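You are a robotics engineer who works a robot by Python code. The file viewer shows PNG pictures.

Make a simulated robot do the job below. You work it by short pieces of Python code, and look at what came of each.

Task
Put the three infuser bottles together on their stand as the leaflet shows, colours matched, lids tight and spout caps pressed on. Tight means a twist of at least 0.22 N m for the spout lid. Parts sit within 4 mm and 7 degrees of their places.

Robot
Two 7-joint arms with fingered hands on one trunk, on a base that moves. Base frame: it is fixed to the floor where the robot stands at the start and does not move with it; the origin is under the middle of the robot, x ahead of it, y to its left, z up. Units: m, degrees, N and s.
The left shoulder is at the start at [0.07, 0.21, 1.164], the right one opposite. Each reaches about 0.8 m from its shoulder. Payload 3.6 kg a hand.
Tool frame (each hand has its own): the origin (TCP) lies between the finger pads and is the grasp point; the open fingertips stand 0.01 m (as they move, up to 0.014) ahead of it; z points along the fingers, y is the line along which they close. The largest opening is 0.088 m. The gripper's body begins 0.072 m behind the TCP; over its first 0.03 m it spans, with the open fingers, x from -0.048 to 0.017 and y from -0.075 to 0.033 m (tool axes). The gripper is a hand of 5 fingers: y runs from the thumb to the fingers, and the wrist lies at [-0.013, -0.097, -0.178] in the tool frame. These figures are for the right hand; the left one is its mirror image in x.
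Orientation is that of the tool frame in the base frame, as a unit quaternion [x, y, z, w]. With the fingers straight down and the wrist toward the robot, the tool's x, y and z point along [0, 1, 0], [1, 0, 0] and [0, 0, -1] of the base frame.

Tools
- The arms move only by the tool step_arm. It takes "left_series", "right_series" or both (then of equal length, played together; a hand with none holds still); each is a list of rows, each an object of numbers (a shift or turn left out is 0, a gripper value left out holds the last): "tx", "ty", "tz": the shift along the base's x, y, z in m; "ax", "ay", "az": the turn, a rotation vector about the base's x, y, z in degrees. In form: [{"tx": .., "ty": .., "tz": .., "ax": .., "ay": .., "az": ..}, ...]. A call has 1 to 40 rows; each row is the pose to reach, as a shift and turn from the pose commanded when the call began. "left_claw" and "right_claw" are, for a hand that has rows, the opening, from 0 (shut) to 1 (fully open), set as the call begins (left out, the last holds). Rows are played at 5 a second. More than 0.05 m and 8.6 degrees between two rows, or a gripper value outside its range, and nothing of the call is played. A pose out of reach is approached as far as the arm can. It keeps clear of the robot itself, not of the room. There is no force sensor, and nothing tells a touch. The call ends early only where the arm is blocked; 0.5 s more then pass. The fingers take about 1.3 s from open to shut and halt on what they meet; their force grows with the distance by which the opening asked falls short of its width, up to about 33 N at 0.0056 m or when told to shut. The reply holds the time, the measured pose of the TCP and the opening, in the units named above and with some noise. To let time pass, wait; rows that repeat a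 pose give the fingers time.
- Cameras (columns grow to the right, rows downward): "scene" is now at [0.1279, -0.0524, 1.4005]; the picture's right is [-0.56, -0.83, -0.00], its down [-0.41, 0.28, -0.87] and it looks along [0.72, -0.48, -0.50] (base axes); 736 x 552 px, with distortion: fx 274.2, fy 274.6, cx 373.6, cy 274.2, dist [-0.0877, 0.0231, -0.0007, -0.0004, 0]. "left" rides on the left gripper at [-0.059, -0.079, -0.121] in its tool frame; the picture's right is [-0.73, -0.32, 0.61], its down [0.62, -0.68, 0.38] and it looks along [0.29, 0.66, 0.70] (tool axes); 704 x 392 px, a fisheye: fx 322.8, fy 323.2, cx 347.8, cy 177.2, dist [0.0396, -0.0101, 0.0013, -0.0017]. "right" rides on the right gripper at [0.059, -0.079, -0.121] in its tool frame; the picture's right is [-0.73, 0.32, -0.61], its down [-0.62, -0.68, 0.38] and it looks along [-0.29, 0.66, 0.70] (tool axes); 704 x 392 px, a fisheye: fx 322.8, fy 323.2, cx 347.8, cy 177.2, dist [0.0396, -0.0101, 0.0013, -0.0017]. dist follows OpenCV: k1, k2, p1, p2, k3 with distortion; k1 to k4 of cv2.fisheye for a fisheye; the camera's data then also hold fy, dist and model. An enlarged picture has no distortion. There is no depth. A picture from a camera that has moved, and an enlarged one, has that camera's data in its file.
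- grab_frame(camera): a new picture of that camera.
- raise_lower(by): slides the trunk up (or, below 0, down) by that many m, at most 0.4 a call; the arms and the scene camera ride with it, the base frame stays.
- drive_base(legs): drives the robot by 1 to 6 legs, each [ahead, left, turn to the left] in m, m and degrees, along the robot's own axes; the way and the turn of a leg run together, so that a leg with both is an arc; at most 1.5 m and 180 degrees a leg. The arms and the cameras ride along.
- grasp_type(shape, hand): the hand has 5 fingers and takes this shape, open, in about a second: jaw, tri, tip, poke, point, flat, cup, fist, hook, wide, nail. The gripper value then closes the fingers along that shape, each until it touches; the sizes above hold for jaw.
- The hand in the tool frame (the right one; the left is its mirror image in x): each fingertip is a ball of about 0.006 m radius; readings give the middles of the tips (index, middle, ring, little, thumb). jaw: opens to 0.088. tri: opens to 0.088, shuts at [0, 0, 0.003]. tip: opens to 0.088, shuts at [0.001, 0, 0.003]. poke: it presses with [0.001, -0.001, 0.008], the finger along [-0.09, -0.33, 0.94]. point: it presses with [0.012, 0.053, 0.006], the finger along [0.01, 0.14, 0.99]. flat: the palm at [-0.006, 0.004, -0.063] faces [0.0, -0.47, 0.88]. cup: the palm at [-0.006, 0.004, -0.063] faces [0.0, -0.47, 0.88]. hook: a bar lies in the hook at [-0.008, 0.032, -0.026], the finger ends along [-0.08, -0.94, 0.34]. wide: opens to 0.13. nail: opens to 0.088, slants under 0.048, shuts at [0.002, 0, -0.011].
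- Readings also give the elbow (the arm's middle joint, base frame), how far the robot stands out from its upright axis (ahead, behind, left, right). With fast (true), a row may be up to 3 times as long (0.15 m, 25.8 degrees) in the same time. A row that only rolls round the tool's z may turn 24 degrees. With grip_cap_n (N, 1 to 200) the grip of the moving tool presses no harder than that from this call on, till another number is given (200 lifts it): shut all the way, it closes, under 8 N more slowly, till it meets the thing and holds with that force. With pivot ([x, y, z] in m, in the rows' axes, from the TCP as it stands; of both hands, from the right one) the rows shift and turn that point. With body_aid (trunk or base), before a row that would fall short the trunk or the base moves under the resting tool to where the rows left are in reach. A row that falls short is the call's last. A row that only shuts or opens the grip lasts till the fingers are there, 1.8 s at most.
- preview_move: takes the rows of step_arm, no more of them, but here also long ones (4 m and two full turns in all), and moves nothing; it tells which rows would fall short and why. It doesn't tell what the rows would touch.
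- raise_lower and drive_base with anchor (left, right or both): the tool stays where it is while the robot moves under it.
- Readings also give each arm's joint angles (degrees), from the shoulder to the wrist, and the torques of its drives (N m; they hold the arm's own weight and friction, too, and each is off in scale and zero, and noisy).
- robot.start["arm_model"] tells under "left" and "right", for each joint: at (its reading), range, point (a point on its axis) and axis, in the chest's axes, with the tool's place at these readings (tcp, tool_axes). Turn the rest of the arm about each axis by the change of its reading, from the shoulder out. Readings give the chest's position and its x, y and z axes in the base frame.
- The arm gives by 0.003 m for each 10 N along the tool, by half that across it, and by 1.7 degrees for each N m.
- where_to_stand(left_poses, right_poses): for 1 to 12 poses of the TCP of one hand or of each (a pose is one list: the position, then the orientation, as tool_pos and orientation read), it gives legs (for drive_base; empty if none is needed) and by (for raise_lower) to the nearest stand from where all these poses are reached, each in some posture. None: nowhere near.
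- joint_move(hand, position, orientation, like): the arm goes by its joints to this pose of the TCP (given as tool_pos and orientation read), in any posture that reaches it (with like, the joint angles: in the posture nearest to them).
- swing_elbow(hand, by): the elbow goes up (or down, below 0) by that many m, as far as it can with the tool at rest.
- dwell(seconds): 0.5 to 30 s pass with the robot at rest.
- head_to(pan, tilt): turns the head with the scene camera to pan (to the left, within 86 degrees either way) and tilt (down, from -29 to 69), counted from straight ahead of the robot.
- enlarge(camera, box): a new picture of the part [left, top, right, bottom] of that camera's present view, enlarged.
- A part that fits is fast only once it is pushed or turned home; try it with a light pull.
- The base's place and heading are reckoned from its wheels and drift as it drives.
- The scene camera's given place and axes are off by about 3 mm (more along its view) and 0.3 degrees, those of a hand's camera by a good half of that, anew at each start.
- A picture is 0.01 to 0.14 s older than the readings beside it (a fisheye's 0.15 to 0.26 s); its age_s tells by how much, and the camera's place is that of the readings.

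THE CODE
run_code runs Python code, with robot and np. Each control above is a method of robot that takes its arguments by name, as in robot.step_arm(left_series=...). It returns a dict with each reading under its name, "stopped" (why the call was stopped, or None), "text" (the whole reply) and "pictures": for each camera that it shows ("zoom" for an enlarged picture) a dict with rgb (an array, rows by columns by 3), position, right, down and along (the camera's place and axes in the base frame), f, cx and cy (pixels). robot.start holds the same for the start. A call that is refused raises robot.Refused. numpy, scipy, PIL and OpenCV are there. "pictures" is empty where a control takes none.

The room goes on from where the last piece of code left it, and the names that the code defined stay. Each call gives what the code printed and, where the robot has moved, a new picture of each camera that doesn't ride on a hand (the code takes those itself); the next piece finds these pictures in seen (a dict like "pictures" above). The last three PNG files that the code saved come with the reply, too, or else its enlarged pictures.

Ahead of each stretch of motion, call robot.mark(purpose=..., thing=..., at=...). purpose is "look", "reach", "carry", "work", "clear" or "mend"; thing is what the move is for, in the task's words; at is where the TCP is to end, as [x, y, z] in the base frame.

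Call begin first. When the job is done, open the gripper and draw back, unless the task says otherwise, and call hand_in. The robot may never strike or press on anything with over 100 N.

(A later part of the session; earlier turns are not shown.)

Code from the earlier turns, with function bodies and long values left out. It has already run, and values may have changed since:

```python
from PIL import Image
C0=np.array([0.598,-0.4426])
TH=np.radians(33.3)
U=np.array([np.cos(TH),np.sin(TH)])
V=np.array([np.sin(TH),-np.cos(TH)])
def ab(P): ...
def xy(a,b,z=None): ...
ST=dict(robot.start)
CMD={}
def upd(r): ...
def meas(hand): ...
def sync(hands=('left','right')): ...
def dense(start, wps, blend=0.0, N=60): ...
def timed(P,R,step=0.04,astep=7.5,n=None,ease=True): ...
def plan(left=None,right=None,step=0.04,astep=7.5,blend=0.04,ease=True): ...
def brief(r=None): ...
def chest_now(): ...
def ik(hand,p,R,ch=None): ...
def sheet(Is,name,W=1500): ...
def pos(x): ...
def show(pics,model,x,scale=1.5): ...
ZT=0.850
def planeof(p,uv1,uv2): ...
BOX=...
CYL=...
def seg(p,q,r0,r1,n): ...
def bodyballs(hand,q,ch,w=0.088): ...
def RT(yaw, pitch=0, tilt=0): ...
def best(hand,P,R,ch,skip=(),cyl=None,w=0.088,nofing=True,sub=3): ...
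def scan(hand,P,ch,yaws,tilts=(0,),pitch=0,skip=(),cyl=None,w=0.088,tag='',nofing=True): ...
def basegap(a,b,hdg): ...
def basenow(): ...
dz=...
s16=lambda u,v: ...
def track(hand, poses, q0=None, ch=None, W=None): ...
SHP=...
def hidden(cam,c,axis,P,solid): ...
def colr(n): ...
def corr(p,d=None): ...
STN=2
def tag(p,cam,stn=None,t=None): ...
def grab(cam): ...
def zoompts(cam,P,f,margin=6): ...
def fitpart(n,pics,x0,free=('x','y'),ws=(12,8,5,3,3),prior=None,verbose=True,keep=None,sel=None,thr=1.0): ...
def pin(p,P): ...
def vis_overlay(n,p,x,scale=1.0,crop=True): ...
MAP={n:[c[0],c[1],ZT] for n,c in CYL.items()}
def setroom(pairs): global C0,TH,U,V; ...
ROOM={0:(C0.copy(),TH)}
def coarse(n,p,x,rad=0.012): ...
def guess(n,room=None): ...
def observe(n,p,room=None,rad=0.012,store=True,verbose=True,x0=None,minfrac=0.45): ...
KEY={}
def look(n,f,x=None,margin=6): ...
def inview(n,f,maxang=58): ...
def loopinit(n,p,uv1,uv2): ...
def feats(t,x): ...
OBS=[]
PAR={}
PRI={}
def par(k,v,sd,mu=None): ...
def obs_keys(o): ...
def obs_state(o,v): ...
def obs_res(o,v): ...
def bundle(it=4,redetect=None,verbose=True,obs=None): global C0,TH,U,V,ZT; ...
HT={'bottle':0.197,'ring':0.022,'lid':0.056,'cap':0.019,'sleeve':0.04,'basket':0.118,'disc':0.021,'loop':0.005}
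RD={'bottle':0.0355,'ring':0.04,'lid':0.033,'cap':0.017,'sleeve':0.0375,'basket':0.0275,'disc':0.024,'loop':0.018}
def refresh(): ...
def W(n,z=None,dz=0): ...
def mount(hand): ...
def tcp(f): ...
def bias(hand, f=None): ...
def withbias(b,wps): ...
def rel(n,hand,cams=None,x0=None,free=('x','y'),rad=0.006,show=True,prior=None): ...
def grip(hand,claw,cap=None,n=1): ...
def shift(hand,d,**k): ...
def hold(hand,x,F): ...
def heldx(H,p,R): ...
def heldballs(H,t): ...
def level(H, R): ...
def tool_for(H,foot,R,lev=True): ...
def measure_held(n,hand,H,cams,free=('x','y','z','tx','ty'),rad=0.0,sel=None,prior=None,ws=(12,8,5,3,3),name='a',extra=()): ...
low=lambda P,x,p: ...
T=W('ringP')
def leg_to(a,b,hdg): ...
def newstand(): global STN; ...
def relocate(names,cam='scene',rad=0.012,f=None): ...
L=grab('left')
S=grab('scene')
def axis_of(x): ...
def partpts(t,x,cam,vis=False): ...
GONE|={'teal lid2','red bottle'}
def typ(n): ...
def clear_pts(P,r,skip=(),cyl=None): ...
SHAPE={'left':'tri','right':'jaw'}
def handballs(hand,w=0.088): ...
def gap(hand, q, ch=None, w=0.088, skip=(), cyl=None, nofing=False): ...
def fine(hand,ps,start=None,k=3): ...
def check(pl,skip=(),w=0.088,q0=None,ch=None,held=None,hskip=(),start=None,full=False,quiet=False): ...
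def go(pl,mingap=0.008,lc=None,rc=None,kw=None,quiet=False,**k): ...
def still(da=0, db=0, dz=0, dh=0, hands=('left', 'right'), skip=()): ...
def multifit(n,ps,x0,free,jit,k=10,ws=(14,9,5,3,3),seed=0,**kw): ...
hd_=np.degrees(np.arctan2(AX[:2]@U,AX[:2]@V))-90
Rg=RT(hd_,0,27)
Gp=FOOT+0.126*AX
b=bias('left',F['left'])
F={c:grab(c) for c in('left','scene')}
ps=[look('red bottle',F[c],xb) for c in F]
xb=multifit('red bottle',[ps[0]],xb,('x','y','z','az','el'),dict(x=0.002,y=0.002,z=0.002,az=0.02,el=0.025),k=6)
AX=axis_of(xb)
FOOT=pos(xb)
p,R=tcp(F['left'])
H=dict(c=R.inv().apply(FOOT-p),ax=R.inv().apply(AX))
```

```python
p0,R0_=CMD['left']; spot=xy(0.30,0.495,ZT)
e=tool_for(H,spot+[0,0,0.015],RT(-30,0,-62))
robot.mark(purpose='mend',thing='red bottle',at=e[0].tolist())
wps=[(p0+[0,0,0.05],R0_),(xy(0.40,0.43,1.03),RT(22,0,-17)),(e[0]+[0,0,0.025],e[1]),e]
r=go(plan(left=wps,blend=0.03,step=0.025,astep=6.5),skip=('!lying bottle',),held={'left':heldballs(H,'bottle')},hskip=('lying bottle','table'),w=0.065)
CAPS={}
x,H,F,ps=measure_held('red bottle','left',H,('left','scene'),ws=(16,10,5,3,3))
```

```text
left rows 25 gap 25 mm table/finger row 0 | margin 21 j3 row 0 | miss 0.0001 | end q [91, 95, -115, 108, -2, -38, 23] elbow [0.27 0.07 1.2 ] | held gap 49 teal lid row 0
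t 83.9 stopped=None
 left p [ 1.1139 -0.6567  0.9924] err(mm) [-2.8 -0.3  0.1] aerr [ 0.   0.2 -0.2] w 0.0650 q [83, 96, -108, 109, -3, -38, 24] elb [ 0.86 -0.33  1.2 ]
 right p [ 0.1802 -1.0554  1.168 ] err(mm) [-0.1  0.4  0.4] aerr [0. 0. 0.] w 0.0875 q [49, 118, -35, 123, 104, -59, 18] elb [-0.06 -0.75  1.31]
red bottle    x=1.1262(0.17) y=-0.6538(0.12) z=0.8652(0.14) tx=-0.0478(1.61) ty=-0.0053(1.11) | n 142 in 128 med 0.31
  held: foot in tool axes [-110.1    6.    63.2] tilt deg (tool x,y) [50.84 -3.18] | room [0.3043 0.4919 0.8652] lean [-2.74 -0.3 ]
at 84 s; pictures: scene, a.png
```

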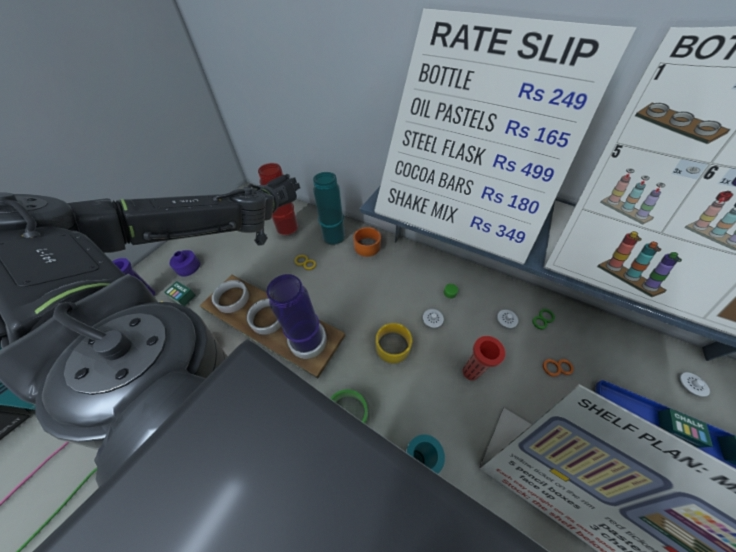

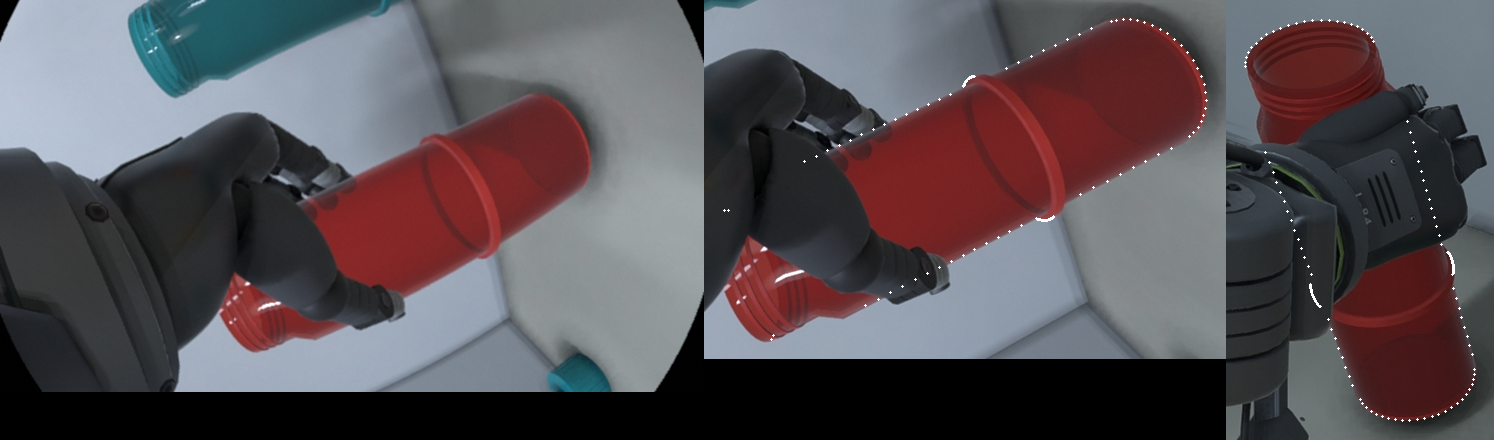

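```python
b=bias('left',F['left']); R=tcp(F['left'])[1]; spot=xy(0.302,0.493,ZT)
r=go(plan(left=withbias(b,[tool_for(H,spot+[0,0,0.008],R),tool_for(H,spot+[0,0,-0.0005],R)]),step=0.006,astep=2,blend=0),w=0.065)
x,H,F,ps=measure_held('red bottle','left',H,('left','scene'),ws=(8,5,3,3)); print(bias('left',F['left'])[0]-b[0])
cp,cR=chest_now()
for z in(1.18,1.16,1.14,1.12):
    ch=(np.r_[cp[:2],z],cR); print(z,[(tilt,[float(round(ik('left',xy(0.562,0.461,ZT+0.023),RT(yaw,0,tilt),ch)[1],3)) for yaw in(-5,0,5,10)]) for tilt in(-50,-55)])
```

```text
left rows 5 gap 32 mm teal bottle/finger row 0 | margin 36 j4 row 0 | miss 0.0001 | end q [83, 94, -109, 105, -1, -35, 25] elbow [0.27 0.08 1.2 ]
t 85.3 stopped=None
 left p [ 1.1194 -0.6577  0.9782] err(mm) [-2.   0.2  0.5] aerr [ 0.1 -0.2 -0.3] w 0.0650 q [82, 94, -108, 106, -2, -35, 26] elb [ 0.86 -0.33  1.21]
 right p [ 0.1798 -1.0536  1.1697] err(mm) [-0.5  2.2  2.1] aerr [ 0.1 -0.1 -0. ] w 0.0875 q [49, 118, -35, 123, 104, -59, 18] elb [-0.06 -0.75  1.31]
red bottle    x=1.1265(0.17) y=-0.6573(0.17) z=0.8517(0.17) tx=-0.0074(2.14) ty=0.0057(1.40) | n 141 in 85 med 0.52
  held: foot in tool axes [-109.8    6.2   62.7] tilt deg (tool x,y) [50.8  -3.49] | room [0.3026 0.4949 0.8517] lean [-0.43  0.33]
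[-0.0011  0.0009 -0.0011]
1.18 [(-50, [0.602, 0.601, 0.601, 0.602]), (-55, [0.597, 0.596, 0.597, 0.599])]
1.16 [(-50, [0.596, 0.595, 0.595, 0.597]), (-55, [0.591, 0.59, 0.591, 0.593])]
1.14 [(-50, [0.591, 0.59, 0.59, 0.591]), (-55, [0.585, 0.584, 0.585, 0.588])]
1.12 [(-50, [0.587, 0.585, 0.585, 0.587]), (-55, [0.58, 0.58, 0.58, 0.583])]
at 85 s; pictures: scene, a.png
```

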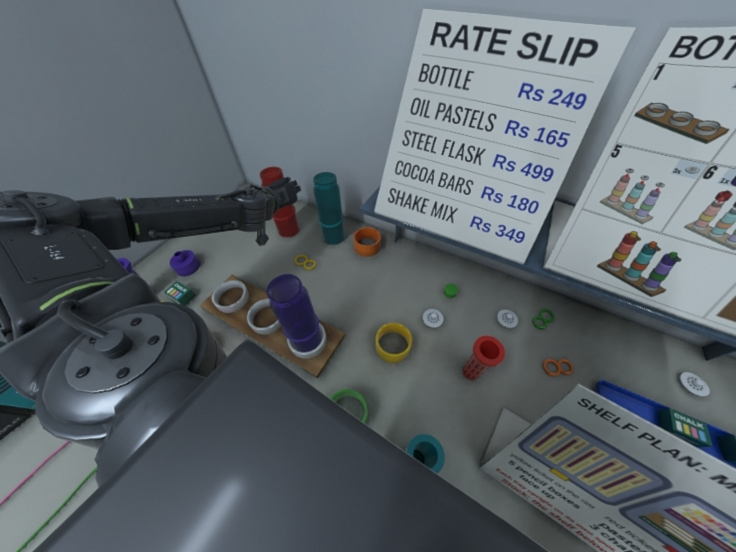

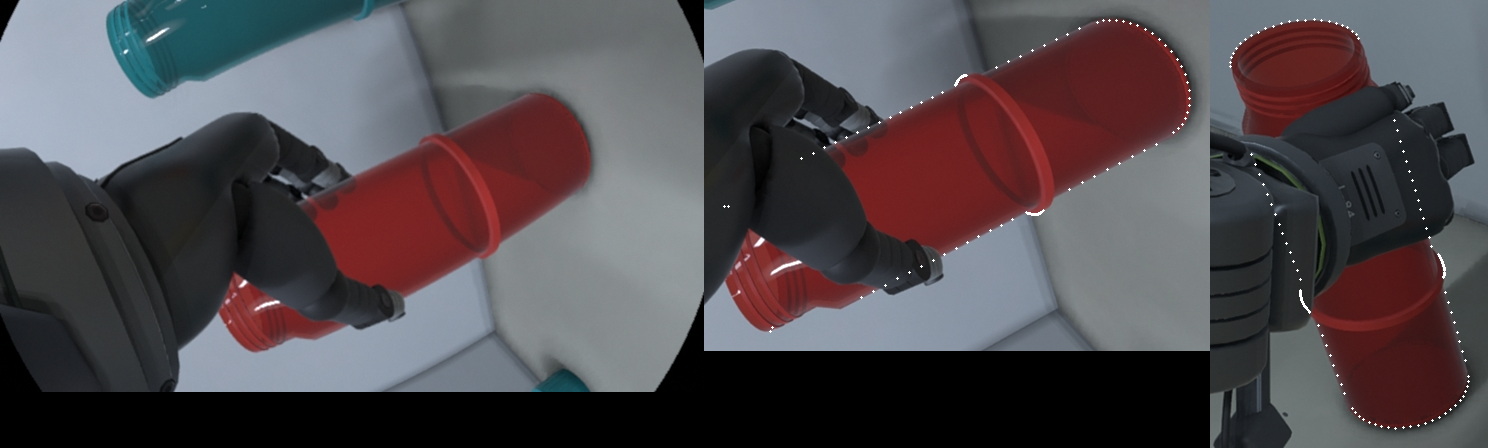

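```python
robot.mark(purpose='clear',thing='red bottle',at=(CMD['left'][0]+[0,0,0.1]).tolist())
grip('left',1.0)
F={c:grab(c) for c in('left','scene')}; ps=[look('red bottle',F[c],x) for c in F]
x=fitpart('red bottle',ps,{**x,'z':ZT,'tx':0,'ty':0},('x','y'),ws=(8,5,3)); MAP['red bottle'][:2]=ab(pos(x))[:2]; GONE.discard('red bottle'); refresh()
p,R=tcp(F['left']); print('axis off the TCP',R.inv().apply(np.r_[pos(x)[:2],p[2]]-p),ST['left_fingertips'])
p0,R0_=CMD['left']; Rl=RT(2,0,-54)
pl=plan(left=[(p0+[0,0,0.115],R0_),(xy(0.40,0.44,1.095),RT(-10,0,-56)),(xy(0.485,0.44,1.0),Rl)],blend=0.025,step=0.035); c=check(pl,full=True,w=ST['left_width'])
```

```text
t 90.4 width 0.0816 tips [[-0.0052, 0.0485, 0.002], [0.0098, 0.0501, 0.0031], [0.0224, 0.0511, 0.0001], [0.0361, 0.048, -0.0168], [-0.0003, -0.0509, 0.0015]] torq [5.89, 1.94, 7.09, 0.16, -0.42, -0.16, 0.03] None
red bottle    x=1.1280(0.13) y=-0.6572(0.08) | n 149 in 85 med 0.88
axis off the TCP [ 0.0029 -0.0008  0.0058] [[-0.0052, 0.0485, 0.002], [0.0098, 0.0501, 0.0031], [0.0224, 0.0511, 0.0001], [0.0361, 0.048, -0.0168], [-0.0003, -0.0509, 0.0015]]
left rows 12 gap 5 mm red bottle/thumb row 0 | margin 33 j4 row 3 | miss 0.0001 | end q [84, 93, -103, 79, 27, -37, 17] elbow [0.27 0.08 1.2 ]
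    [83, 95, -106, 107, 4, -36, 20] 5 red bottle/thumb
    [85, 97, -102, 109, 13, -37, 10] 5 red bottle/thumb
    [86, 99, -97, 110, 22, -38, 1] 5 red bottle/finger
    [88, 100, -93, 111, 29, -41, -6] 26 red bottle/finger
    [88, 101, -92, 109, 32, -43, -5] 31 red bottle/finger
    [89, 103, -91, 106, 33, -45, -4] 34 red bottle/finger
    [89, 103, -91, 103, 35, -46, -3] 48 red bottle/finger
    [88, 102, -93, 98, 33, -45, 1] 49 red bottle/finger
    [87, 100, -97, 93, 30, -42, 6] 48 red bottle/finger
    [86, 97, -100, 86, 28, -40, 11] 52 red bottle/finger
    [85, 95, -102, 81, 27, -38, 15] 60 red bottle/palm
    [84, 93, -103, 79, 27, -37, 17] 65 red bottle/palm
at 92 s; pictures: scene, 342_zoom.png, 343_zoom.png
```

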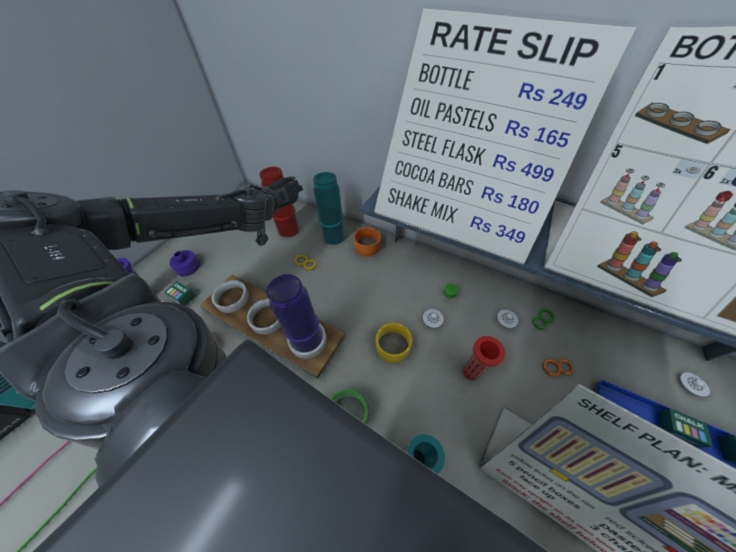

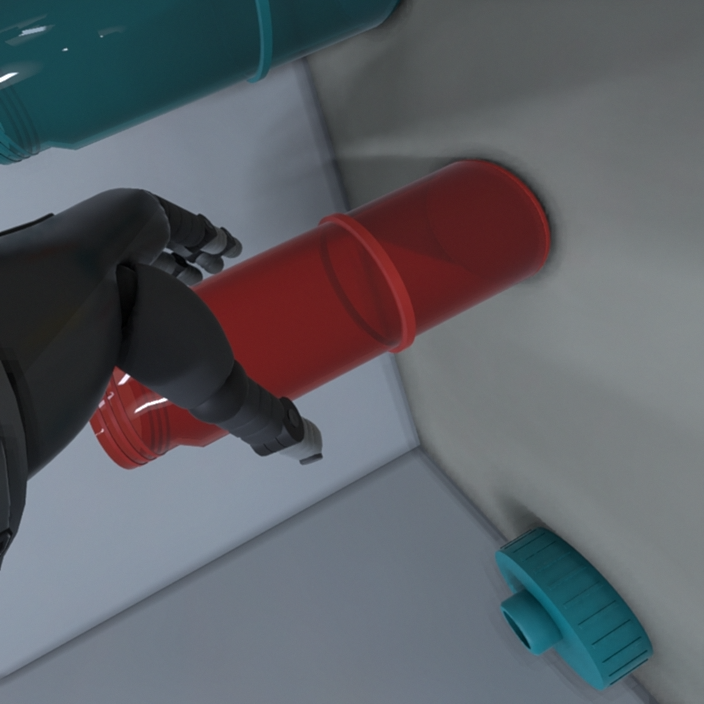

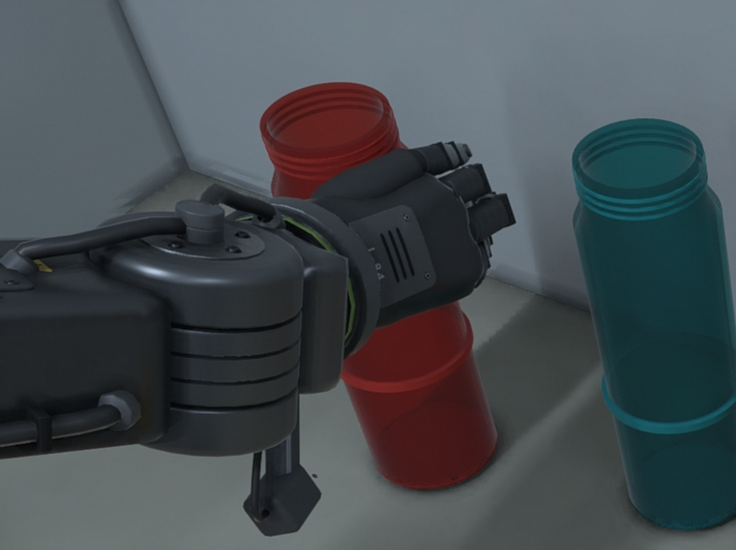

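```python
def rekey(n,tag_):
    k=n+tag_; MAP[k]=list(MAP[n]); KEY[n]=k; GONE.add(k); return k
def pullkeys():
    for n,k in KEY.items():
        if k in MAP and n not in GONE and n not in FREE: MAP[n][:len(MAP[k])]=MAP[k]
FREE={'purple bottle'}
rekey('red bottle','2'); rekey('yellow loop','2')
for k in list(PRI):
    if k[0]=='n' and k[1]!='scene': PRI[k]=(0,0.0004 if k[3]<3 else 0.0009)
def obs_keys(o,_f=obs_keys):
    p=o['p']
    if p['_cam']!='scene':
        for i in range(6): par(('n',p['_cam'],p['_t'],i),0,0.0004 if i<3 else 0.0009)
    return _f(o)
for c,ns in(('left',['red bottle','teal lid','teal bottle']),('scene',['red bottle','teal bottle','yellow loop','purple lid','orange sleeve','ringR','yellow sleeve','disc2'])):
    for n in ns: observe(n,look(n,F[c]),rad=0.005)
SD=bundle(4,{2:3},verbose=False); pullkeys(); refresh()
print({k[1:3]:np.round([PAR[('n',k[1],k[2],i)]*(1000 if i<3 else 57.3) for i in range(6)],2).tolist() for k in PAR if k[0]=='n' and k[3]==0 and k[1]=='left'})
print([(o['n'],o['p']['_cam'],o['p']['_t'],round(o['med'],2)) for o in OBS if o['med']>0.5],SHP['bottle'])
```

```text
red bottle     left  [0.3034 0.4954 0.8513] n 67 in 63 med 0.34  
teal lid       left  [0.5642 0.4645 0.8494] n 93 in 42 med 1.38  
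teal bottle    left  [0.1648 0.5341 0.8516] n 73 in 64 med 0.37  
red bottle     scene [0.3058 0.496  0.8496] n 68 in 63 med 0.15  
teal bottle    scene [0.1644 0.5324 0.8519] n 112 in 101 med 0.18  
yellow loop    scene [0.1952 0.4145 0.8499] n 144 in 138 med 0.12  yaw -185.3
purple lid     scene [0.4663 0.2454 0.8513] n 116 in 96 med 0.34  
orange sleeve  scene [0.0588 0.5447 0.8509] n 100 in 84 med 0.22  
ringR          scene [0.2593 0.2253 0.8684] n 97 in 92 med 0.13  
yellow sleeve  scene [-0.1354  0.3059  0.8512] n 106 in 85 med 0.27  
disc2          scene [-0.3472  0.4898  0.8503] n 78 in 73 med 0.15  
scene mm [-0.37 -0.87 -2.18] deg [ 0.046 -0.07   0.148] sd [0.51 0.53 0.55 0.02 0.03 0.03]
left mm [ 0.35 -0.16 -1.86] deg [0.062 0.094 0.109] sd [0.45 0.43 0.47 0.04 0.04 0.04]
right mm [-0.68 -0.82  1.67] deg [-0.004 -0.025 -0.029] sd [0.58 0.65 0.64 0.05 0.05 0.05]
ZT 0.8509 (0.60) stand 0.0176 base (np.float64(-0.2442), np.float64(-0.0429), np.float64(-5.08))
{('left', 17.3): [0.16, -0.05, 0.35, 0.01, -0.01, 0.02], ('left', 19.9): [0.18, 0.21, -0.1, -0.02, 0.05, -0.01], ('left', 27.3): [-0.56, -0.27, -0.2, 0.01, -0.05, -0.03], ('left', 38.3): [0.39, -0.25, 0.15, 0.03, 0.03, -0.03], ('left', 90.4): [-0.16, 0.36, -0.24, -0.03, -0.01, 0.06]}
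[('teal bottle', 'left', 17.3, 0.53), ('green sleeve', 'scene', 3.5, 0.53), ('green sleeve', 'left', 27.3, 0.54), ('yellow cap', 'left', 27.3, 1.24), ('green cap', 'left', 27.3, 1.02), ('yellow loop', 'left', 27.3, 0.76), ('teal lid', 'left', 90.4, 0.56)] {'r': np.float64(0.032562921872327885), 'rn': np.float64(0.027871237703326505), 'h': np.float64(0.19754088692569635), 'rb': np.float64(0.035529855580127466), 'hb': np.float64(0.07317061529108981)}
at 101 s; pictures: 353_zoom.png, 354_zoom.png, 355_zoom.png
```

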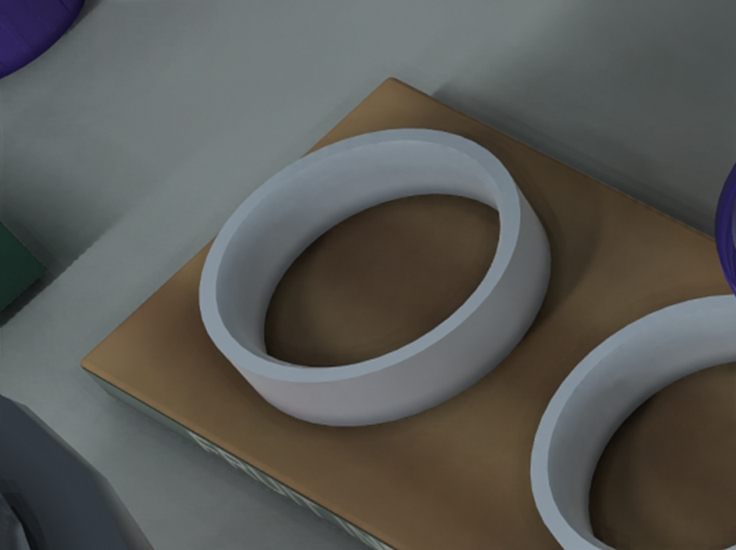

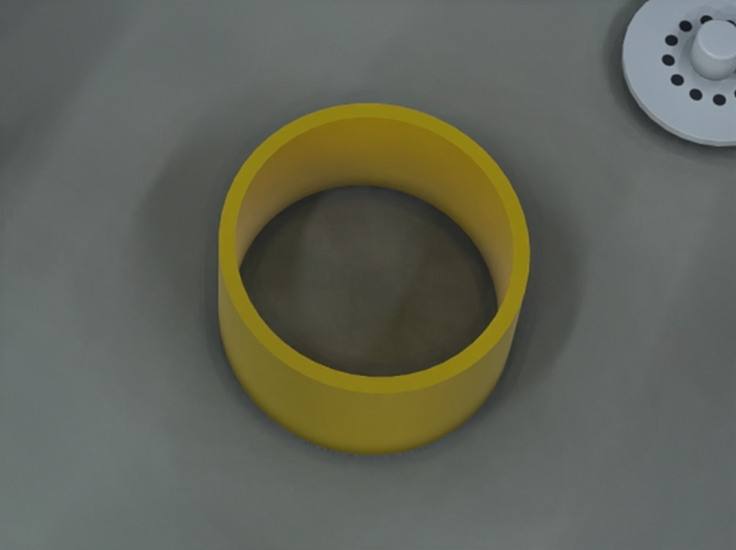

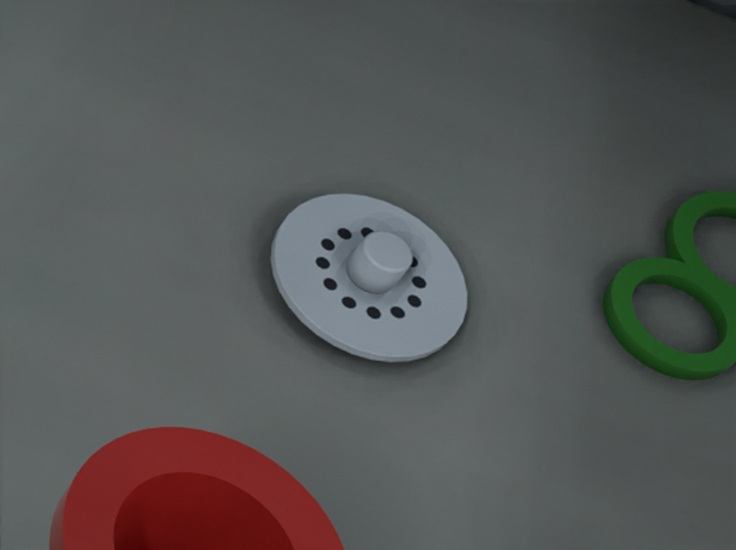

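```python
OBS=[o for o in OBS if o['p']['_t']!=38.3 and not(o['n']=='teal lid' and o['p']['_t']==90.4)]
SD=bundle(5,{1:4,3:3},verbose=False); pullkeys(); refresh()
print([(o['n'],o['p']['_cam'],o['p']['_t'],round(o['med'],2)) for o in OBS if o['med']>0.5])
robot.mark(purpose='reach',thing='teal lid',at=W('teal lid',dz=0.023).tolist())
r=go(pl,mingap=0.006,w=0.088)
upd(robot.grasp_type(shape='tri',hand='left')); SHAPE['left']='tri'
dz=1.166-ST['chest position'][2]
assert still(dz=dz,hands=('left',))>0.015
cp,cR=chest_now(); tr=track('right',[meas('right')],ch=(cp+[0,0,dz],cR)); print(tr, gap('right',tr[0][0],(cp+[0,0,dz],cR)))
r=upd(robot.raise_lower(by=dz,anchor='right')); print(r['stopped']); sync(); brief()
F={c:grab(c) for c in('left','scene')}; ps=[look('teal lid',F[c]) for c in F]
for p in ps: x=observe('teal lid',p,rad=0.005)
sheet([Image.fromarray(F['left']['rgb'])]+[vis_overlay('teal lid',p,x) for p in ps],'a')
```

```text
scene mm [-0.23 -0.92 -1.85] deg [ 0.037 -0.066  0.152] sd [0.52 0.54 0.58 0.02 0.03 0.03]
left mm [ 0.47 -0.36 -1.69] deg [0.035 0.077 0.128] sd [0.46 0.44 0.52 0.04 0.04 0.04]
right mm [-0.59 -0.75  2.05] deg [-0.011 -0.031 -0.03 ] sd [0.58 0.66 0.67 0.05 0.05 0.05]
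ZT 0.8505 (0.66) stand 0.0177 base (np.float64(-0.2441), np.float64(-0.0431), np.float64(-5.08))
[('teal bottle', 'left', 17.3, 0.53), ('green sleeve', 'scene', 3.5, 0.51), ('yellow cap', 'left', 27.3, 1.63), ('yellow loop', 'left', 27.3, 1.17)]
left rows 12 gap -18 mm purple bottle/thumb row 11 | margin 33 j4 row 3 | miss 0.0001 | end q [84, 93, -103, 79, 27, -37, 17] elbow [0.27 0.08 1.2 ]
Traceback (most recent call last):
  File "code57", line 6, in <module>
    r=go(pl,mingap=0.006,w=0.088)
  File "code47", line 61, in go
    assert c['gap']>=mingap,'too close: not played'
           ^^^^^^^^^^^^^^^^
AssertionError: too close: not played
at 101 s; pictures: none, as the robot has not moved
```

```python
MAP['purple bottle'][:3]=[*MAP['ringP'][:2],MAP['ringP'][2]]
_bundle0=bundle
def bundle(*a,**k):
    keep={n:list(MAP[n]) for n in FREE}; sd=_bundle0(*a,**k); MAP.update(keep); pullkeys(); refresh(); return sd
STN+=1; ROOM[STN]=(C0.copy(),TH)
for o in OBS:
    if o['p']['_t']>40: o['p']['_stn']=STN
SD=bundle(6,{1:5,3:3},verbose=False)
print([(o['n'],o['p']['_cam'],o['p']['_t'],round(o['med'],2)) for o in OBS if o['med']>0.5]); print({k:(np.round(v[0],4),round(np.degrees(v[1]),3)) for k,v in ROOM.items()})
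print({n:np.round(MAP[n],4).tolist() for n in('purple bottle','red bottle','teal lid','yellow loop')}, MAP['yellow loop2'], PAR[('o','yellow loop',0)])
```

```text
scene mm [-0.17 -0.7  -1.79] deg [ 0.042 -0.061  0.146] sd [0.52 0.54 0.59 0.02 0.03 0.03]
left mm [ 0.58 -0.69 -1.81] deg [-0.001  0.071  0.149] sd [0.47 0.44 0.52 0.05 0.04 0.04]
right mm [-0.58 -0.55  2.21] deg [-0.01  -0.027 -0.032] sd [0.59 0.66 0.67 0.05 0.05 0.05]
ZT 0.8503 (0.66) stand 0.0177 base (np.float64(-0.244), np.float64(-0.043), np.float64(-5.07))
[('teal bottle', 'left', 17.3, 0.55), ('yellow cap', 'left', 27.3, 0.81)]
{0: (array([ 0.599 , -0.4378]), np.float64(32.965)), 2: (array([ 0.598 , -0.4196]), np.float64(34.265)), 3: (array([ 0.5971, -0.4199]), np.float64(34.302)), 4: (array([ 0.5971, -0.4198]), np.float64(34.271))}
{'purple bottle': [0.0295, 0.225, 0.8682], 'red bottle': [0.3044, 0.4945, 0.8503], 'teal lid': [0.5636, 0.4627, 0.8503], 'yellow loop': [0.1947, 0.4138, 0.8503, -3.2331]} [np.float64(0.19474769396864364), np.float64(0.4138486216034143), np.float64(0.850298051125591), np.float64(-3.2330662952450546)] 0.19716864446366278
at 101 s; pictures: none, as the robot has not moved
```

```python
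def obs_offset(o):
    K=obs_keys(o); v=np.array([PAR[k] for k in K]); r=obs_res(o,v); J=[]
    for j in(15,16):
        u=v.copy();u[j]+=1e-5; J.append((obs_res(o,u)-r)/1e-5)
    J=np.array(J).T; w=1/(1+(r/1.5)**2); return np.linalg.solve((J.T*w)@J,-(J.T*w)@r)*1000
from collections import defaultdict
G_=defaultdict(list)
for o in OBS: G_[(o['p']['_cam'],o['p']['_t'])].append((o['n'],np.round(obs_offset(o),2).tolist()))
for k,v in G_.items(): print(k,np.round([PAR[('n',k[0],k[1],i)]*(1000 if i<3 else 57.3) for i in range(6)],2).tolist(),[a for a in v if np.abs(a[1]).max()>0.15])
```

```text
('scene', 17.3) [-0.03, 0.02, 0.05, 0.0, -0.01, 0.01] []
('left', 17.3) [0.28, 0.06, 0.69, 0.04, 0.02, -0.01] []
('right', 17.3) [0.01, 0.06, 0.07, -0.03, 0.03, -0.05] []
('scene', 0.0) [0.02, 0.07, -0.05, -0.01, 0.0, -0.0] [('ringR', [0.16, 0.19]), ('ringT', [0.06, 0.2]), ('purple bottle', [-0.24, -0.34]), ('red bottle', [-0.15, -0.29]), ('teal bottle', [-0.24, -0.65]), ('red lid', [0.17, 0.12]), ('purple lid', [-0.14, -0.29]), ('teal lid', [-0.27, -0.4]), ('yellow cap', [0.09, 0.29]), ('purple basket', [0.33, 0.29]), ('green cap', [-0.02, -0.27])]
('scene', 3.5) [-0.01, -0.07, 0.05, -0.0, -0.0, -0.0] [('purple bottle', [0.14, 0.28]), ('red bottle', [0.36, 0.54]), ('orange sleeve', [0.11, 0.36]), ('yellow loop', [0.32, 0.52]), ('orange cap', [-0.06, 0.18]), ('ringT', [-0.1, -0.24]), ('ringP', [-0.05, -0.31]), ('orange cap', [-0.05, -0.32]), ('yellow cap', [-0.16, -0.24])]
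('right', 3.5) [-0.04, -0.09, -0.03, 0.03, -0.03, 0.04] [('red bottle', [0.31, 0.35]), ('purple lid', [-0.24, -0.1]), ('red basket', [0.01, 0.24])]
('left', 19.9) [0.41, 0.27, 0.16, -0.01, 0.05, -0.02] []
('scene', 19.9) [-0.01, 0.01, -0.04, -0.0, -0.01, -0.0] [('red bottle', [0.17, 0.06])]
('left', 27.3) [-0.79, -0.5, -0.77, -0.01, -0.07, 0.04] []
('scene', 35.5) [-0.0, -0.01, -0.01, 0.01, 0.0, -0.0] []
('left', 90.4) [0.13, 0.13, -0.12, -0.01, 0.0, 0.0] []
('scene', 90.4) [0.03, -0.03, -0.02, 0.0, 0.01, 0.0] [('teal bottle', [-0.05, -0.16])]
at 101 s; pictures: none, as the robot has not moved
```

```python
robot.mark(purpose='reach',thing='teal lid',at=W('teal lid',dz=0.023).tolist())
r=go(pl,mingap=0.006,w=0.088)
upd(robot.grasp_type(shape='tri',hand='left')); SHAPE['left']='tri'
dz=1.166-ST['chest position'][2]
assert still(dz=dz,hands=('left',))>0.015
cp,cR=chest_now(); tr=track('right',[meas('right')],ch=(cp+[0,0,dz],cR)); g=gap('right',tr[0][0],(cp+[0,0,dz],cR)); print(tr,g); assert g[0]>0.015
r=upd(robot.raise_lower(by=dz,anchor='right')); print(r['stopped']); sync(); brief()
F={c:grab(c) for c in('left','scene')}; ps=[look('teal lid',F[c]) for c in F]
xs=[observe('teal lid',p,rad=0.005,store=False) for p in ps]
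sheet([Image.fromarray(F['left']['rgb'])]+[vis_overlay('teal lid',p,x) for p,x in zip(ps,xs)],'a')
```

```text
left rows 12 gap 7 mm red bottle/thumb row 0 | margin 33 j4 row 3 | miss 0.0001 | end q [84, 93, -103, 79, 27, -37, 17] elbow [0.27 0.08 1.2 ]
t 105.0 stopped=None
 left p [ 1.2466 -0.5097  1.0002] err(mm) [ 0.6 -0.7  0.2] aerr [ 0.2 -0.1 -0.3] w 0.0816 q [81, 94, -100, 79, 27, -36, 16] elb [ 0.86 -0.33  1.21]
 right p [ 0.1817 -1.0539  1.1696] err(mm) [1.4 1.9 2. ] aerr [0. 0. 0.] w 0.0875 q [49, 117, -35, 123, 104, -59, 18] elb [-0.06 -0.75  1.31]
riding gap 59 ('teal lid', np.str_('finger'), 'left', np.float64(1.0))
[(array([ 46.3383, 115.0138, -23.9185, 117.6278, 107.2603, -67.5641,  16.7898]), np.float64(1.2763640676011244e-06))] (0.062083610538824364, 'board', np.str_('thumb'))
None
t 107.8 stopped=None
 left p [ 1.246  -0.5105  0.9565] err(mm) [0. 0. 0.] aerr [0. 0. 0.] w 0.0809 q [81, 94, -100, 78, 27, -36, 17] elb [ 0.86 -0.34  1.16]
 right p [ 0.1816 -1.054   1.1699] err(mm) [0. 0. 0.] aerr [0. 0. 0.] w 0.0875 q [47, 116, -25, 118, 108, -67, 17] elb [-0.06 -0.76  1.27]
teal lid       left  [0.5628 0.4622 0.8501] n 104 in 69 med 0.52  
teal lid       scene [0.5627 0.4615 0.8505] n 52 in 47 med 0.27
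at 110 s; pictures: scene, a.png
```

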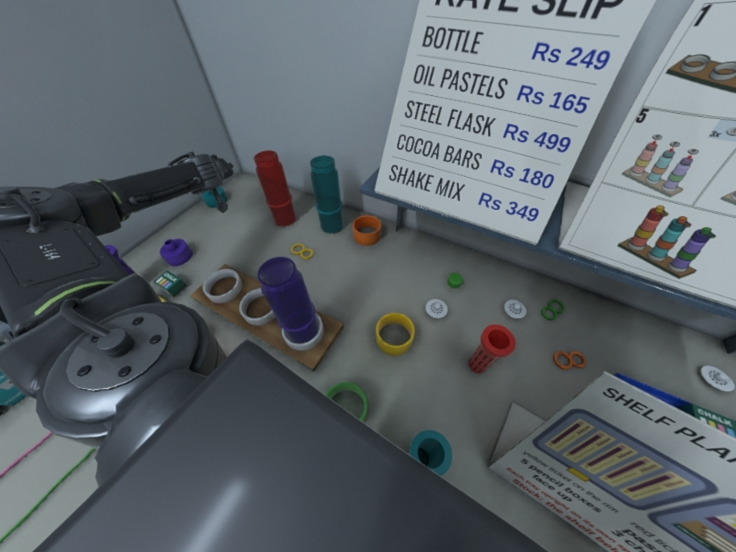

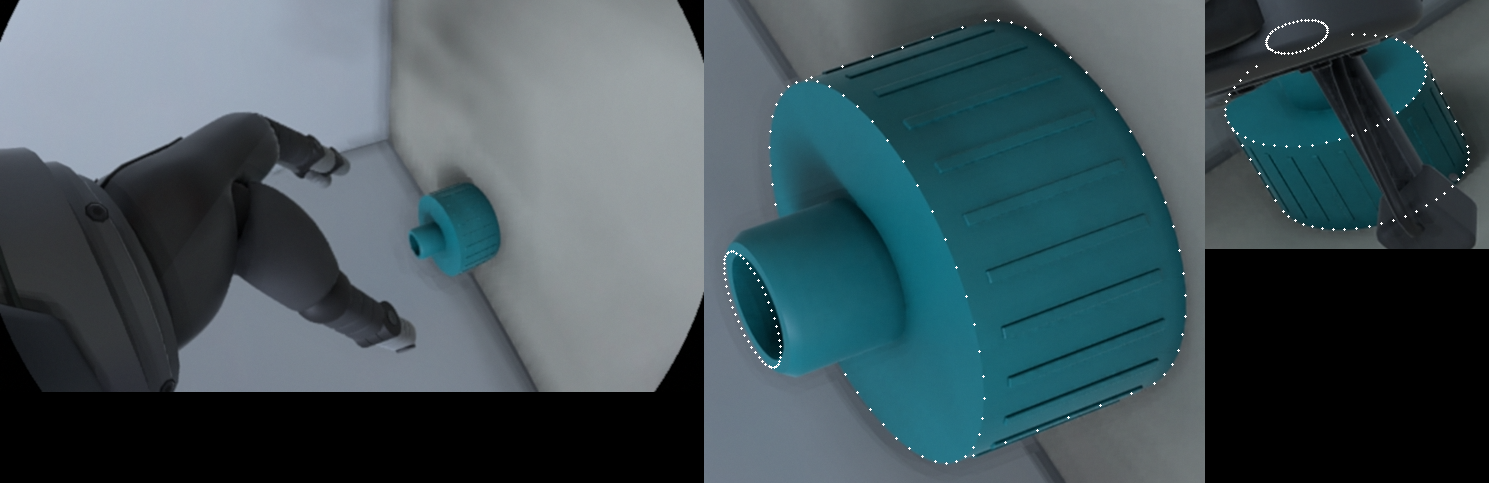

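```python
print(ST['left_fingertips'],ST['chest position'])
MAP['teal lid'][:2]=ab(pos(xs[0]))[:2]; refresh()
G=W('teal lid',dz=0.021)-Rl.apply([0,0,0.003]); b=bias('left',F['left'])
r=go(plan(left=withbias(b,[(G+Rl.apply([0,0,-0.05]),Rl),(G,Rl)]),step=0.02,blend=0.015),skip=('teal lid',),mingap=0.006)
x,F,ps=rel('teal lid','left',rad=0.004)
```

```text
[[-0.0073, 0.048, 0.003], [0.007, 0.05, 0.0027], [0.0209, -0.0062, -0.046], [0.0313, -0.0068, -0.0518], [-0.0003, -0.0509, 0.0015]] [0.3712, -0.5208, 1.169]
left rows 8 gap -3 mm teal lid/fold row 7 | margin 29 j4 row 7 | miss 0.0001 | end q [68, 70, -113, 31, 37, -7, 26] elbow [0.23 0.18 1.11]
Traceback (most recent call last):
  File "code61", line 5, in <module>
    r=go(plan(left=withbias(b,[(G+Rl.apply([0,0,-0.05]),Rl),(G,Rl)]),step=0.02,blend=0.015),skip=('teal lid',),mingap=0.006)
  File "code47", line 61, in go
    assert c['gap']>=mingap,'too close: not played'
           ^^^^^^^^^^^^^^^^
AssertionError: too close: not played
at 110 s; pictures: none, as the robot has not moved
```

```python
def refresh():
    CYL.clear()
    for n,m in MAP.items():
        if n in GONE: continue
        t=typ(n)
        if t=='lid': CYL[n]=(m[0],m[1],0.033,m[2],m[2]+0.035); CYL[n+' spout']=(m[0],m[1],0.0125,m[2],m[2]+0.056)
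        elif t=='bottle': CYL[n]=(m[0],m[1],0.033,m[2],m[2]+0.172); CYL[n+' rib']=(m[0],m[1],0.0357,m[2]+0.066,m[2]+0.074); CYL[n+' neck']=(m[0],m[1],0.028,m[2],m[2]+0.197)
        elif t=='basket': CYL[n]=(m[0],m[1],0.0272,m[2]+0.098,m[2]+0.1185); CYL[n+' tube']=(m[0],m[1],0.02,m[2],m[2]+0.1)
        elif t=='disc': CYL[n]=(m[0],m[1],0.024,m[2],m[2]+0.009); CYL[n+' knob']=(m[0],m[1],0.0062,m[2],m[2]+0.021)
        elif t=='loop': CYL[n]=(m[0],m[1],0.018,m[2],m[2]+0.005); CYL[n+' eye']=(m[0]+0.031*np.cos(m[3]),m[1]-0.031*np.sin(m[3]),0.0165,m[2],m[2]+0.005)
        else: CYL[n]=(m[0],m[1],RD[t],m[2],m[2]+HT[t])
    BOX['table']=(-1.6,0.62,0,0.63,0.82,ZT); BOX['table2']=(0.005,0.62,-1.4,0,0.82,ZT)
_clear1=clear_pts
def clear_pts(P,r,skip=(),cyl=None):
    return _clear1(P,r,[n for n in list(CYL)+list(BOX)+list(CAPS) if any(n==s or n.startswith(s+' ') for s in skip)],cyl)
refresh()
r=go(plan(left=withbias(b,[(G+Rl.apply([0,0,-0.05]),Rl),(G,Rl)]),step=0.02,blend=0.015),skip=('teal lid',),mingap=0.005)
x,F,ps=rel('teal lid','left',rad=0.004)
```

```text
left rows 8 gap 7 mm teal lid spout/fold row 7 | margin 29 j4 row 7 | miss 0.0001 | end q [68, 70, -113, 31, 37, -7, 26] elbow [0.23 0.18 1.11]
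t 114.2 stopped=None
 left p [ 1.3199 -0.4863  0.8729] err(mm) [-0.  -0.  -0.7] aerr [0.  0.2 0.1] w 0.0809 q [67, 70, -111, 32, 36, -8, 26] elb [ 0.89 -0.44  1.11]
 right p [ 0.1819 -1.0541  1.1695] err(mm) [ 0.3 -0.1 -0.4] aerr [0. 0. 0.] w 0.0875 q [47, 116, -26, 119, 108, -67, 17] elb [-0.06 -0.76  1.27]
teal lid      x=1.3185(0.10) y=-0.4854(0.08) | n 22 in 19 med 0.43
  in tool axes (mm) [-17.2  -1.6  13.4] room [0.5592 0.4604 0.8503] tcp [0.5585 0.462  0.8721]
at 115 s; pictures: scene, a.png
```

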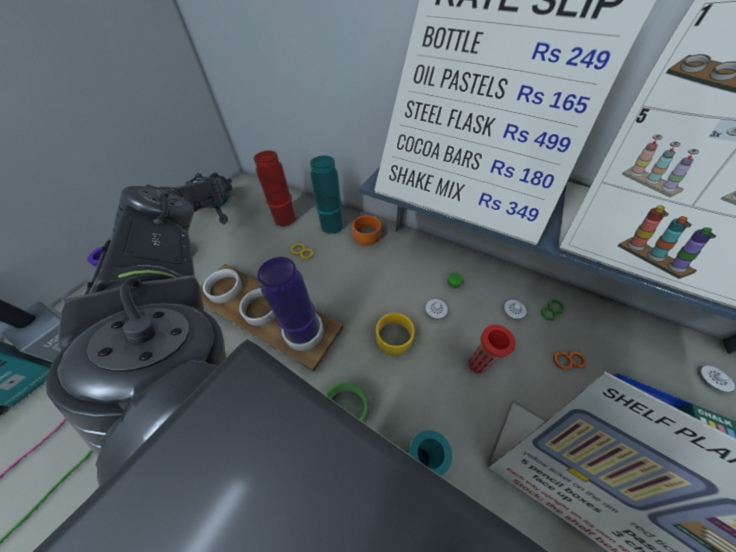

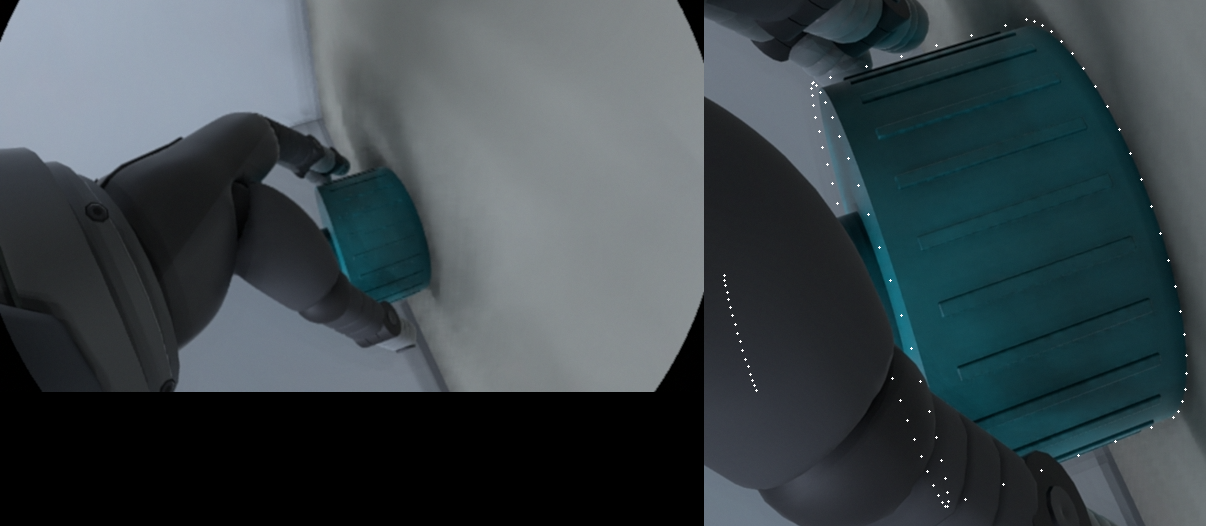

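```python
x=multifit('teal lid',ps,guess('teal lid'),('x','y','z'),dict(x=0.002,y=0.002,z=0.001),k=5); p,R=tcp(F['left']); print(ab(pos(x)),ab(p))
assert np.linalg.norm((pos(x)-p)[:2])<0.007
grip('left',0,12)
F={'left':grab('left')}; ps=[look('teal lid',F['left'],x)]; x=multifit('teal lid',ps,{**x,'tx':0,'ty':0},('x','y','z','tx','ty'),dict(x=0.001,y=0.001,z=0.001),k=4); H=hold('left',x,F); print(H,np.degrees([x['tx'],x['ty']]))
GONE.add('teal lid'); refresh()
spot=xy(0.39,0.335,ZT); p0,R0_=CMD['left']; e=tool_for(H,spot+[0,0,0.006],RT(25,0,-54))
robot.mark(purpose='carry',thing='teal lid',at=e[0].tolist())
pl=plan(left=[(p0+[0,0,0.02]-0.02*np.r_[U,0]-0.01*np.r_[V,0],R0_),(e[0]+[0,0,0.02],e[1]),e],step=0.03,blend=0.012)
r=go(pl,held={'left':heldballs(H,'lid')},hskip=('table',),w=0.066)
x,H,F,ps=measure_held('teal lid','left',H,('left',),ws=(8,5,3,3))
```

```text
[34, 34, 32, 18, 18] 39 0.23
[0.5619 0.4615 0.8493] [0.5585 0.462  0.8721]
t 119.2 width 0.0594 tips [[-0.0071, 0.0403, 0.0039], [0.0088, 0.0388, 0.003], [0.0215, -0.0065, -0.0505], [0.0297, -0.0053, -0.0561], [0.0004, -0.0318, 0.0028]] torq [9.08, 6.55, 2.79, -4.71, 0.01, -0.06, 0.03] None
[35, 35, 34, 26] 38 0.12
{'c': array([-0.0164,  0.0032,  0.0162]), 'ax': array([ 0.8051, -0.0053, -0.5931])} [-0.4751 -0.1064]
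left rows 10 gap 15 mm table/finger row 0 | margin 6 j6 row 8 | miss 0.0000 | end q [69, 95, -104, 106, 16, -75, 54] elbow [0.27 0.07 1.16] | held gap 21 wallA row 0
t 121.9 stopped=None
 left p [ 1.1036 -0.4783  0.88  ] err(mm) [-0.1  0.1  0.9] aerr [-0.2 -0.   0.1] w 0.0551 q [66, 96, -100, 106, 16, -74, 54] elb [ 0.85 -0.32  1.17]
 right p [ 0.1816 -1.0542  1.1694] err(mm) [ 0.  -0.2 -0.5] aerr [0. 0. 0.] w 0.0875 q [47, 116, -24, 118, 108, -67, 17] elb [-0.06 -0.76  1.27]
teal lid      x=1.1092(0.15) y=-0.4761(0.09) z=0.8587(0.06) tx=-0.0127(1.22) ty=-0.0527(2.10) | n 47 in 45 med 0.30
  held: foot in tool axes [-15.2   2.8  17.3] tilt deg (tool x,y) [44.23  0.75] | room [0.3915 0.3348 0.8587] lean [-0.73 -3.02]
at 122 s; pictures: scene, a.png
```

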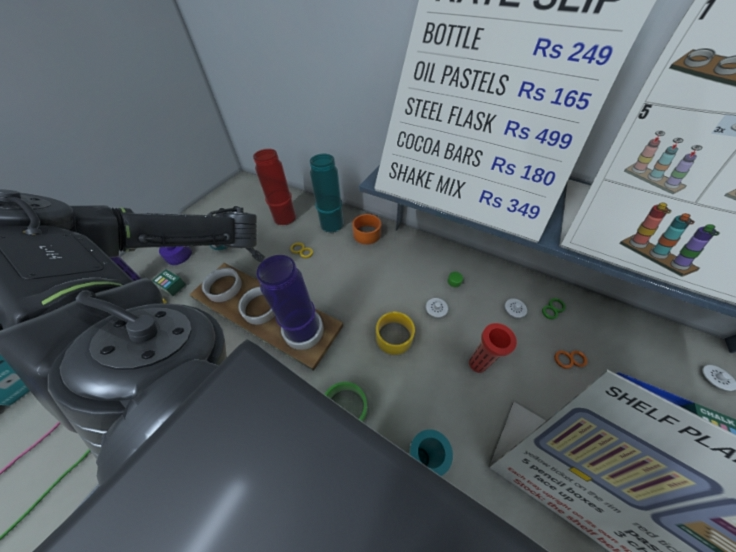

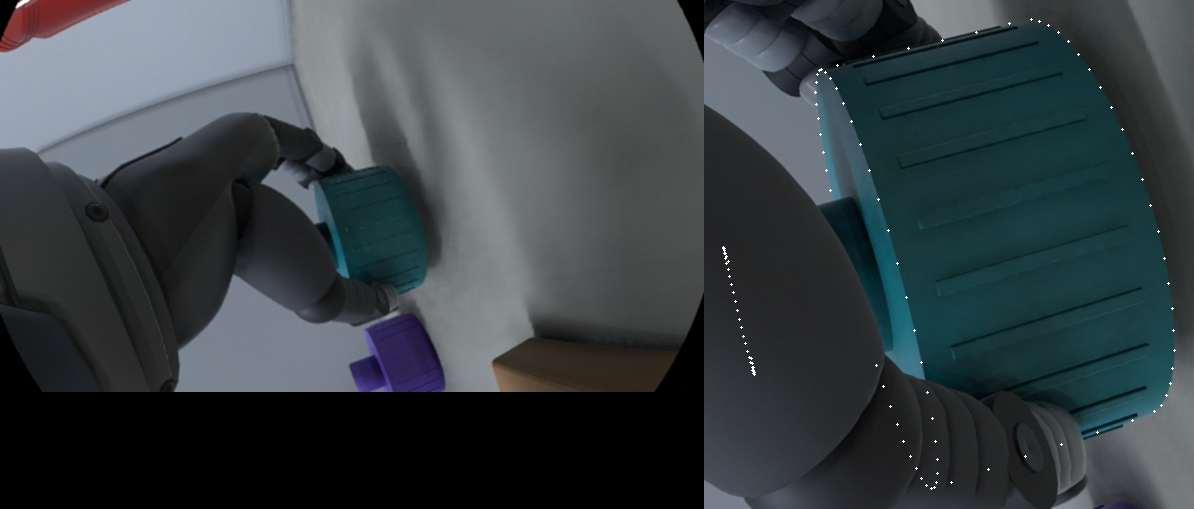

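```python
b=bias('left',F['left']); R=tcp(F['left'])[1]
r=go(plan(left=withbias(b,[tool_for(H,xy(0.3915,0.3348,ZT+0.0003),R)]),step=0.005,astep=2),hskip=('table',),w=0.066,quiet=True)
robot.mark(purpose='clear',thing='teal lid',at=(CMD['left'][0]+[0,0,0.04]).tolist())
grip('left',1.0)
MAP['teal lid'][:3]=[0.3915,0.3348,ZT]; GONE.discard('teal lid'); FREE.add('teal lid'); refresh()
x,F,ps=rel('teal lid','left',free=('x','y','z'),rad=0.003); MAP['teal lid'][:2]=ab(pos(x))[:2]; refresh()
dz=1.363-ST['chest position'][2]
assert still(dz=dz,skip=('teal lid',))>0.004
r=upd(robot.raise_lower(by=dz)); print(r['stopped']); sync(); brief()
S=grab('scene'); L=grab('left')
for n in('red bottle','teal bottle'): x=observe(n,look(n,S),store=False,rad=0.006)
x=observe('teal lid',look('teal lid',L),store=False,rad=0.006); print(MAP['red bottle'])
G=W('red bottle',dz=0.186)
robot.mark(purpose='reach',thing='red bottle',at=G.tolist())
pl=plan(left=[(xy(0.35,0.42,1.11),RT(15,0,-22)),(G+[0,0,0.04],RT(5))],blend=0.025); c=check(pl,full=True)
T=W('ringR')
for yaw in(-45,-30,-15): check({'left':timed(*dense((G,RT(5)),[(G+[0,0,0.075],RT(5)),(T+[0,0,0.245],RT(yaw)),(T+[0,0,0.186],RT(yaw))],0.03))},q0=c,skip=('red bottle',))
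```

```text
left rows 3 gap 8 mm table/finger row 2 | margin 7 j6 row 0 | miss 0.0000 | end q [65, 96, -101, 106, 16, -71, 57] elbow [0.27 0.06 1.16]
t 124.5 width 0.0879 tips [[-0.0083, 0.0498, 0.0023], [0.0071, 0.0503, 0.0032], [0.0207, -0.006, -0.0475], [0.0303, -0.0068, -0.0514], [0.0, -0.0502, 0.0007]] torq [4.12, 5.9, 5.34, -0.21, -0.57, -0.38, -0.04] None
teal lid      x=1.1074(0.13) y=-0.4756(0.12) z=0.8493(0.05) | n 42 in 41 med 0.24
  in tool axes (mm) [-15.1   2.8  17. ] room [0.3903 0.3335 0.8493] tcp [0.3857 0.3322 0.8718]
riding gap 3 ('teal lid spout', np.str_('fold'), 'left', np.float64(0.0))
Traceback (most recent call last):
  File "code64", line 9, in <module>
    assert still(dz=dz,skip=('teal lid',))>0.004
           ^^^^^^^^^^^^^^^^^^^^^^^^^^^^^^^^^^^^^
AssertionError
at 125 s; pictures: scene, a.png
```

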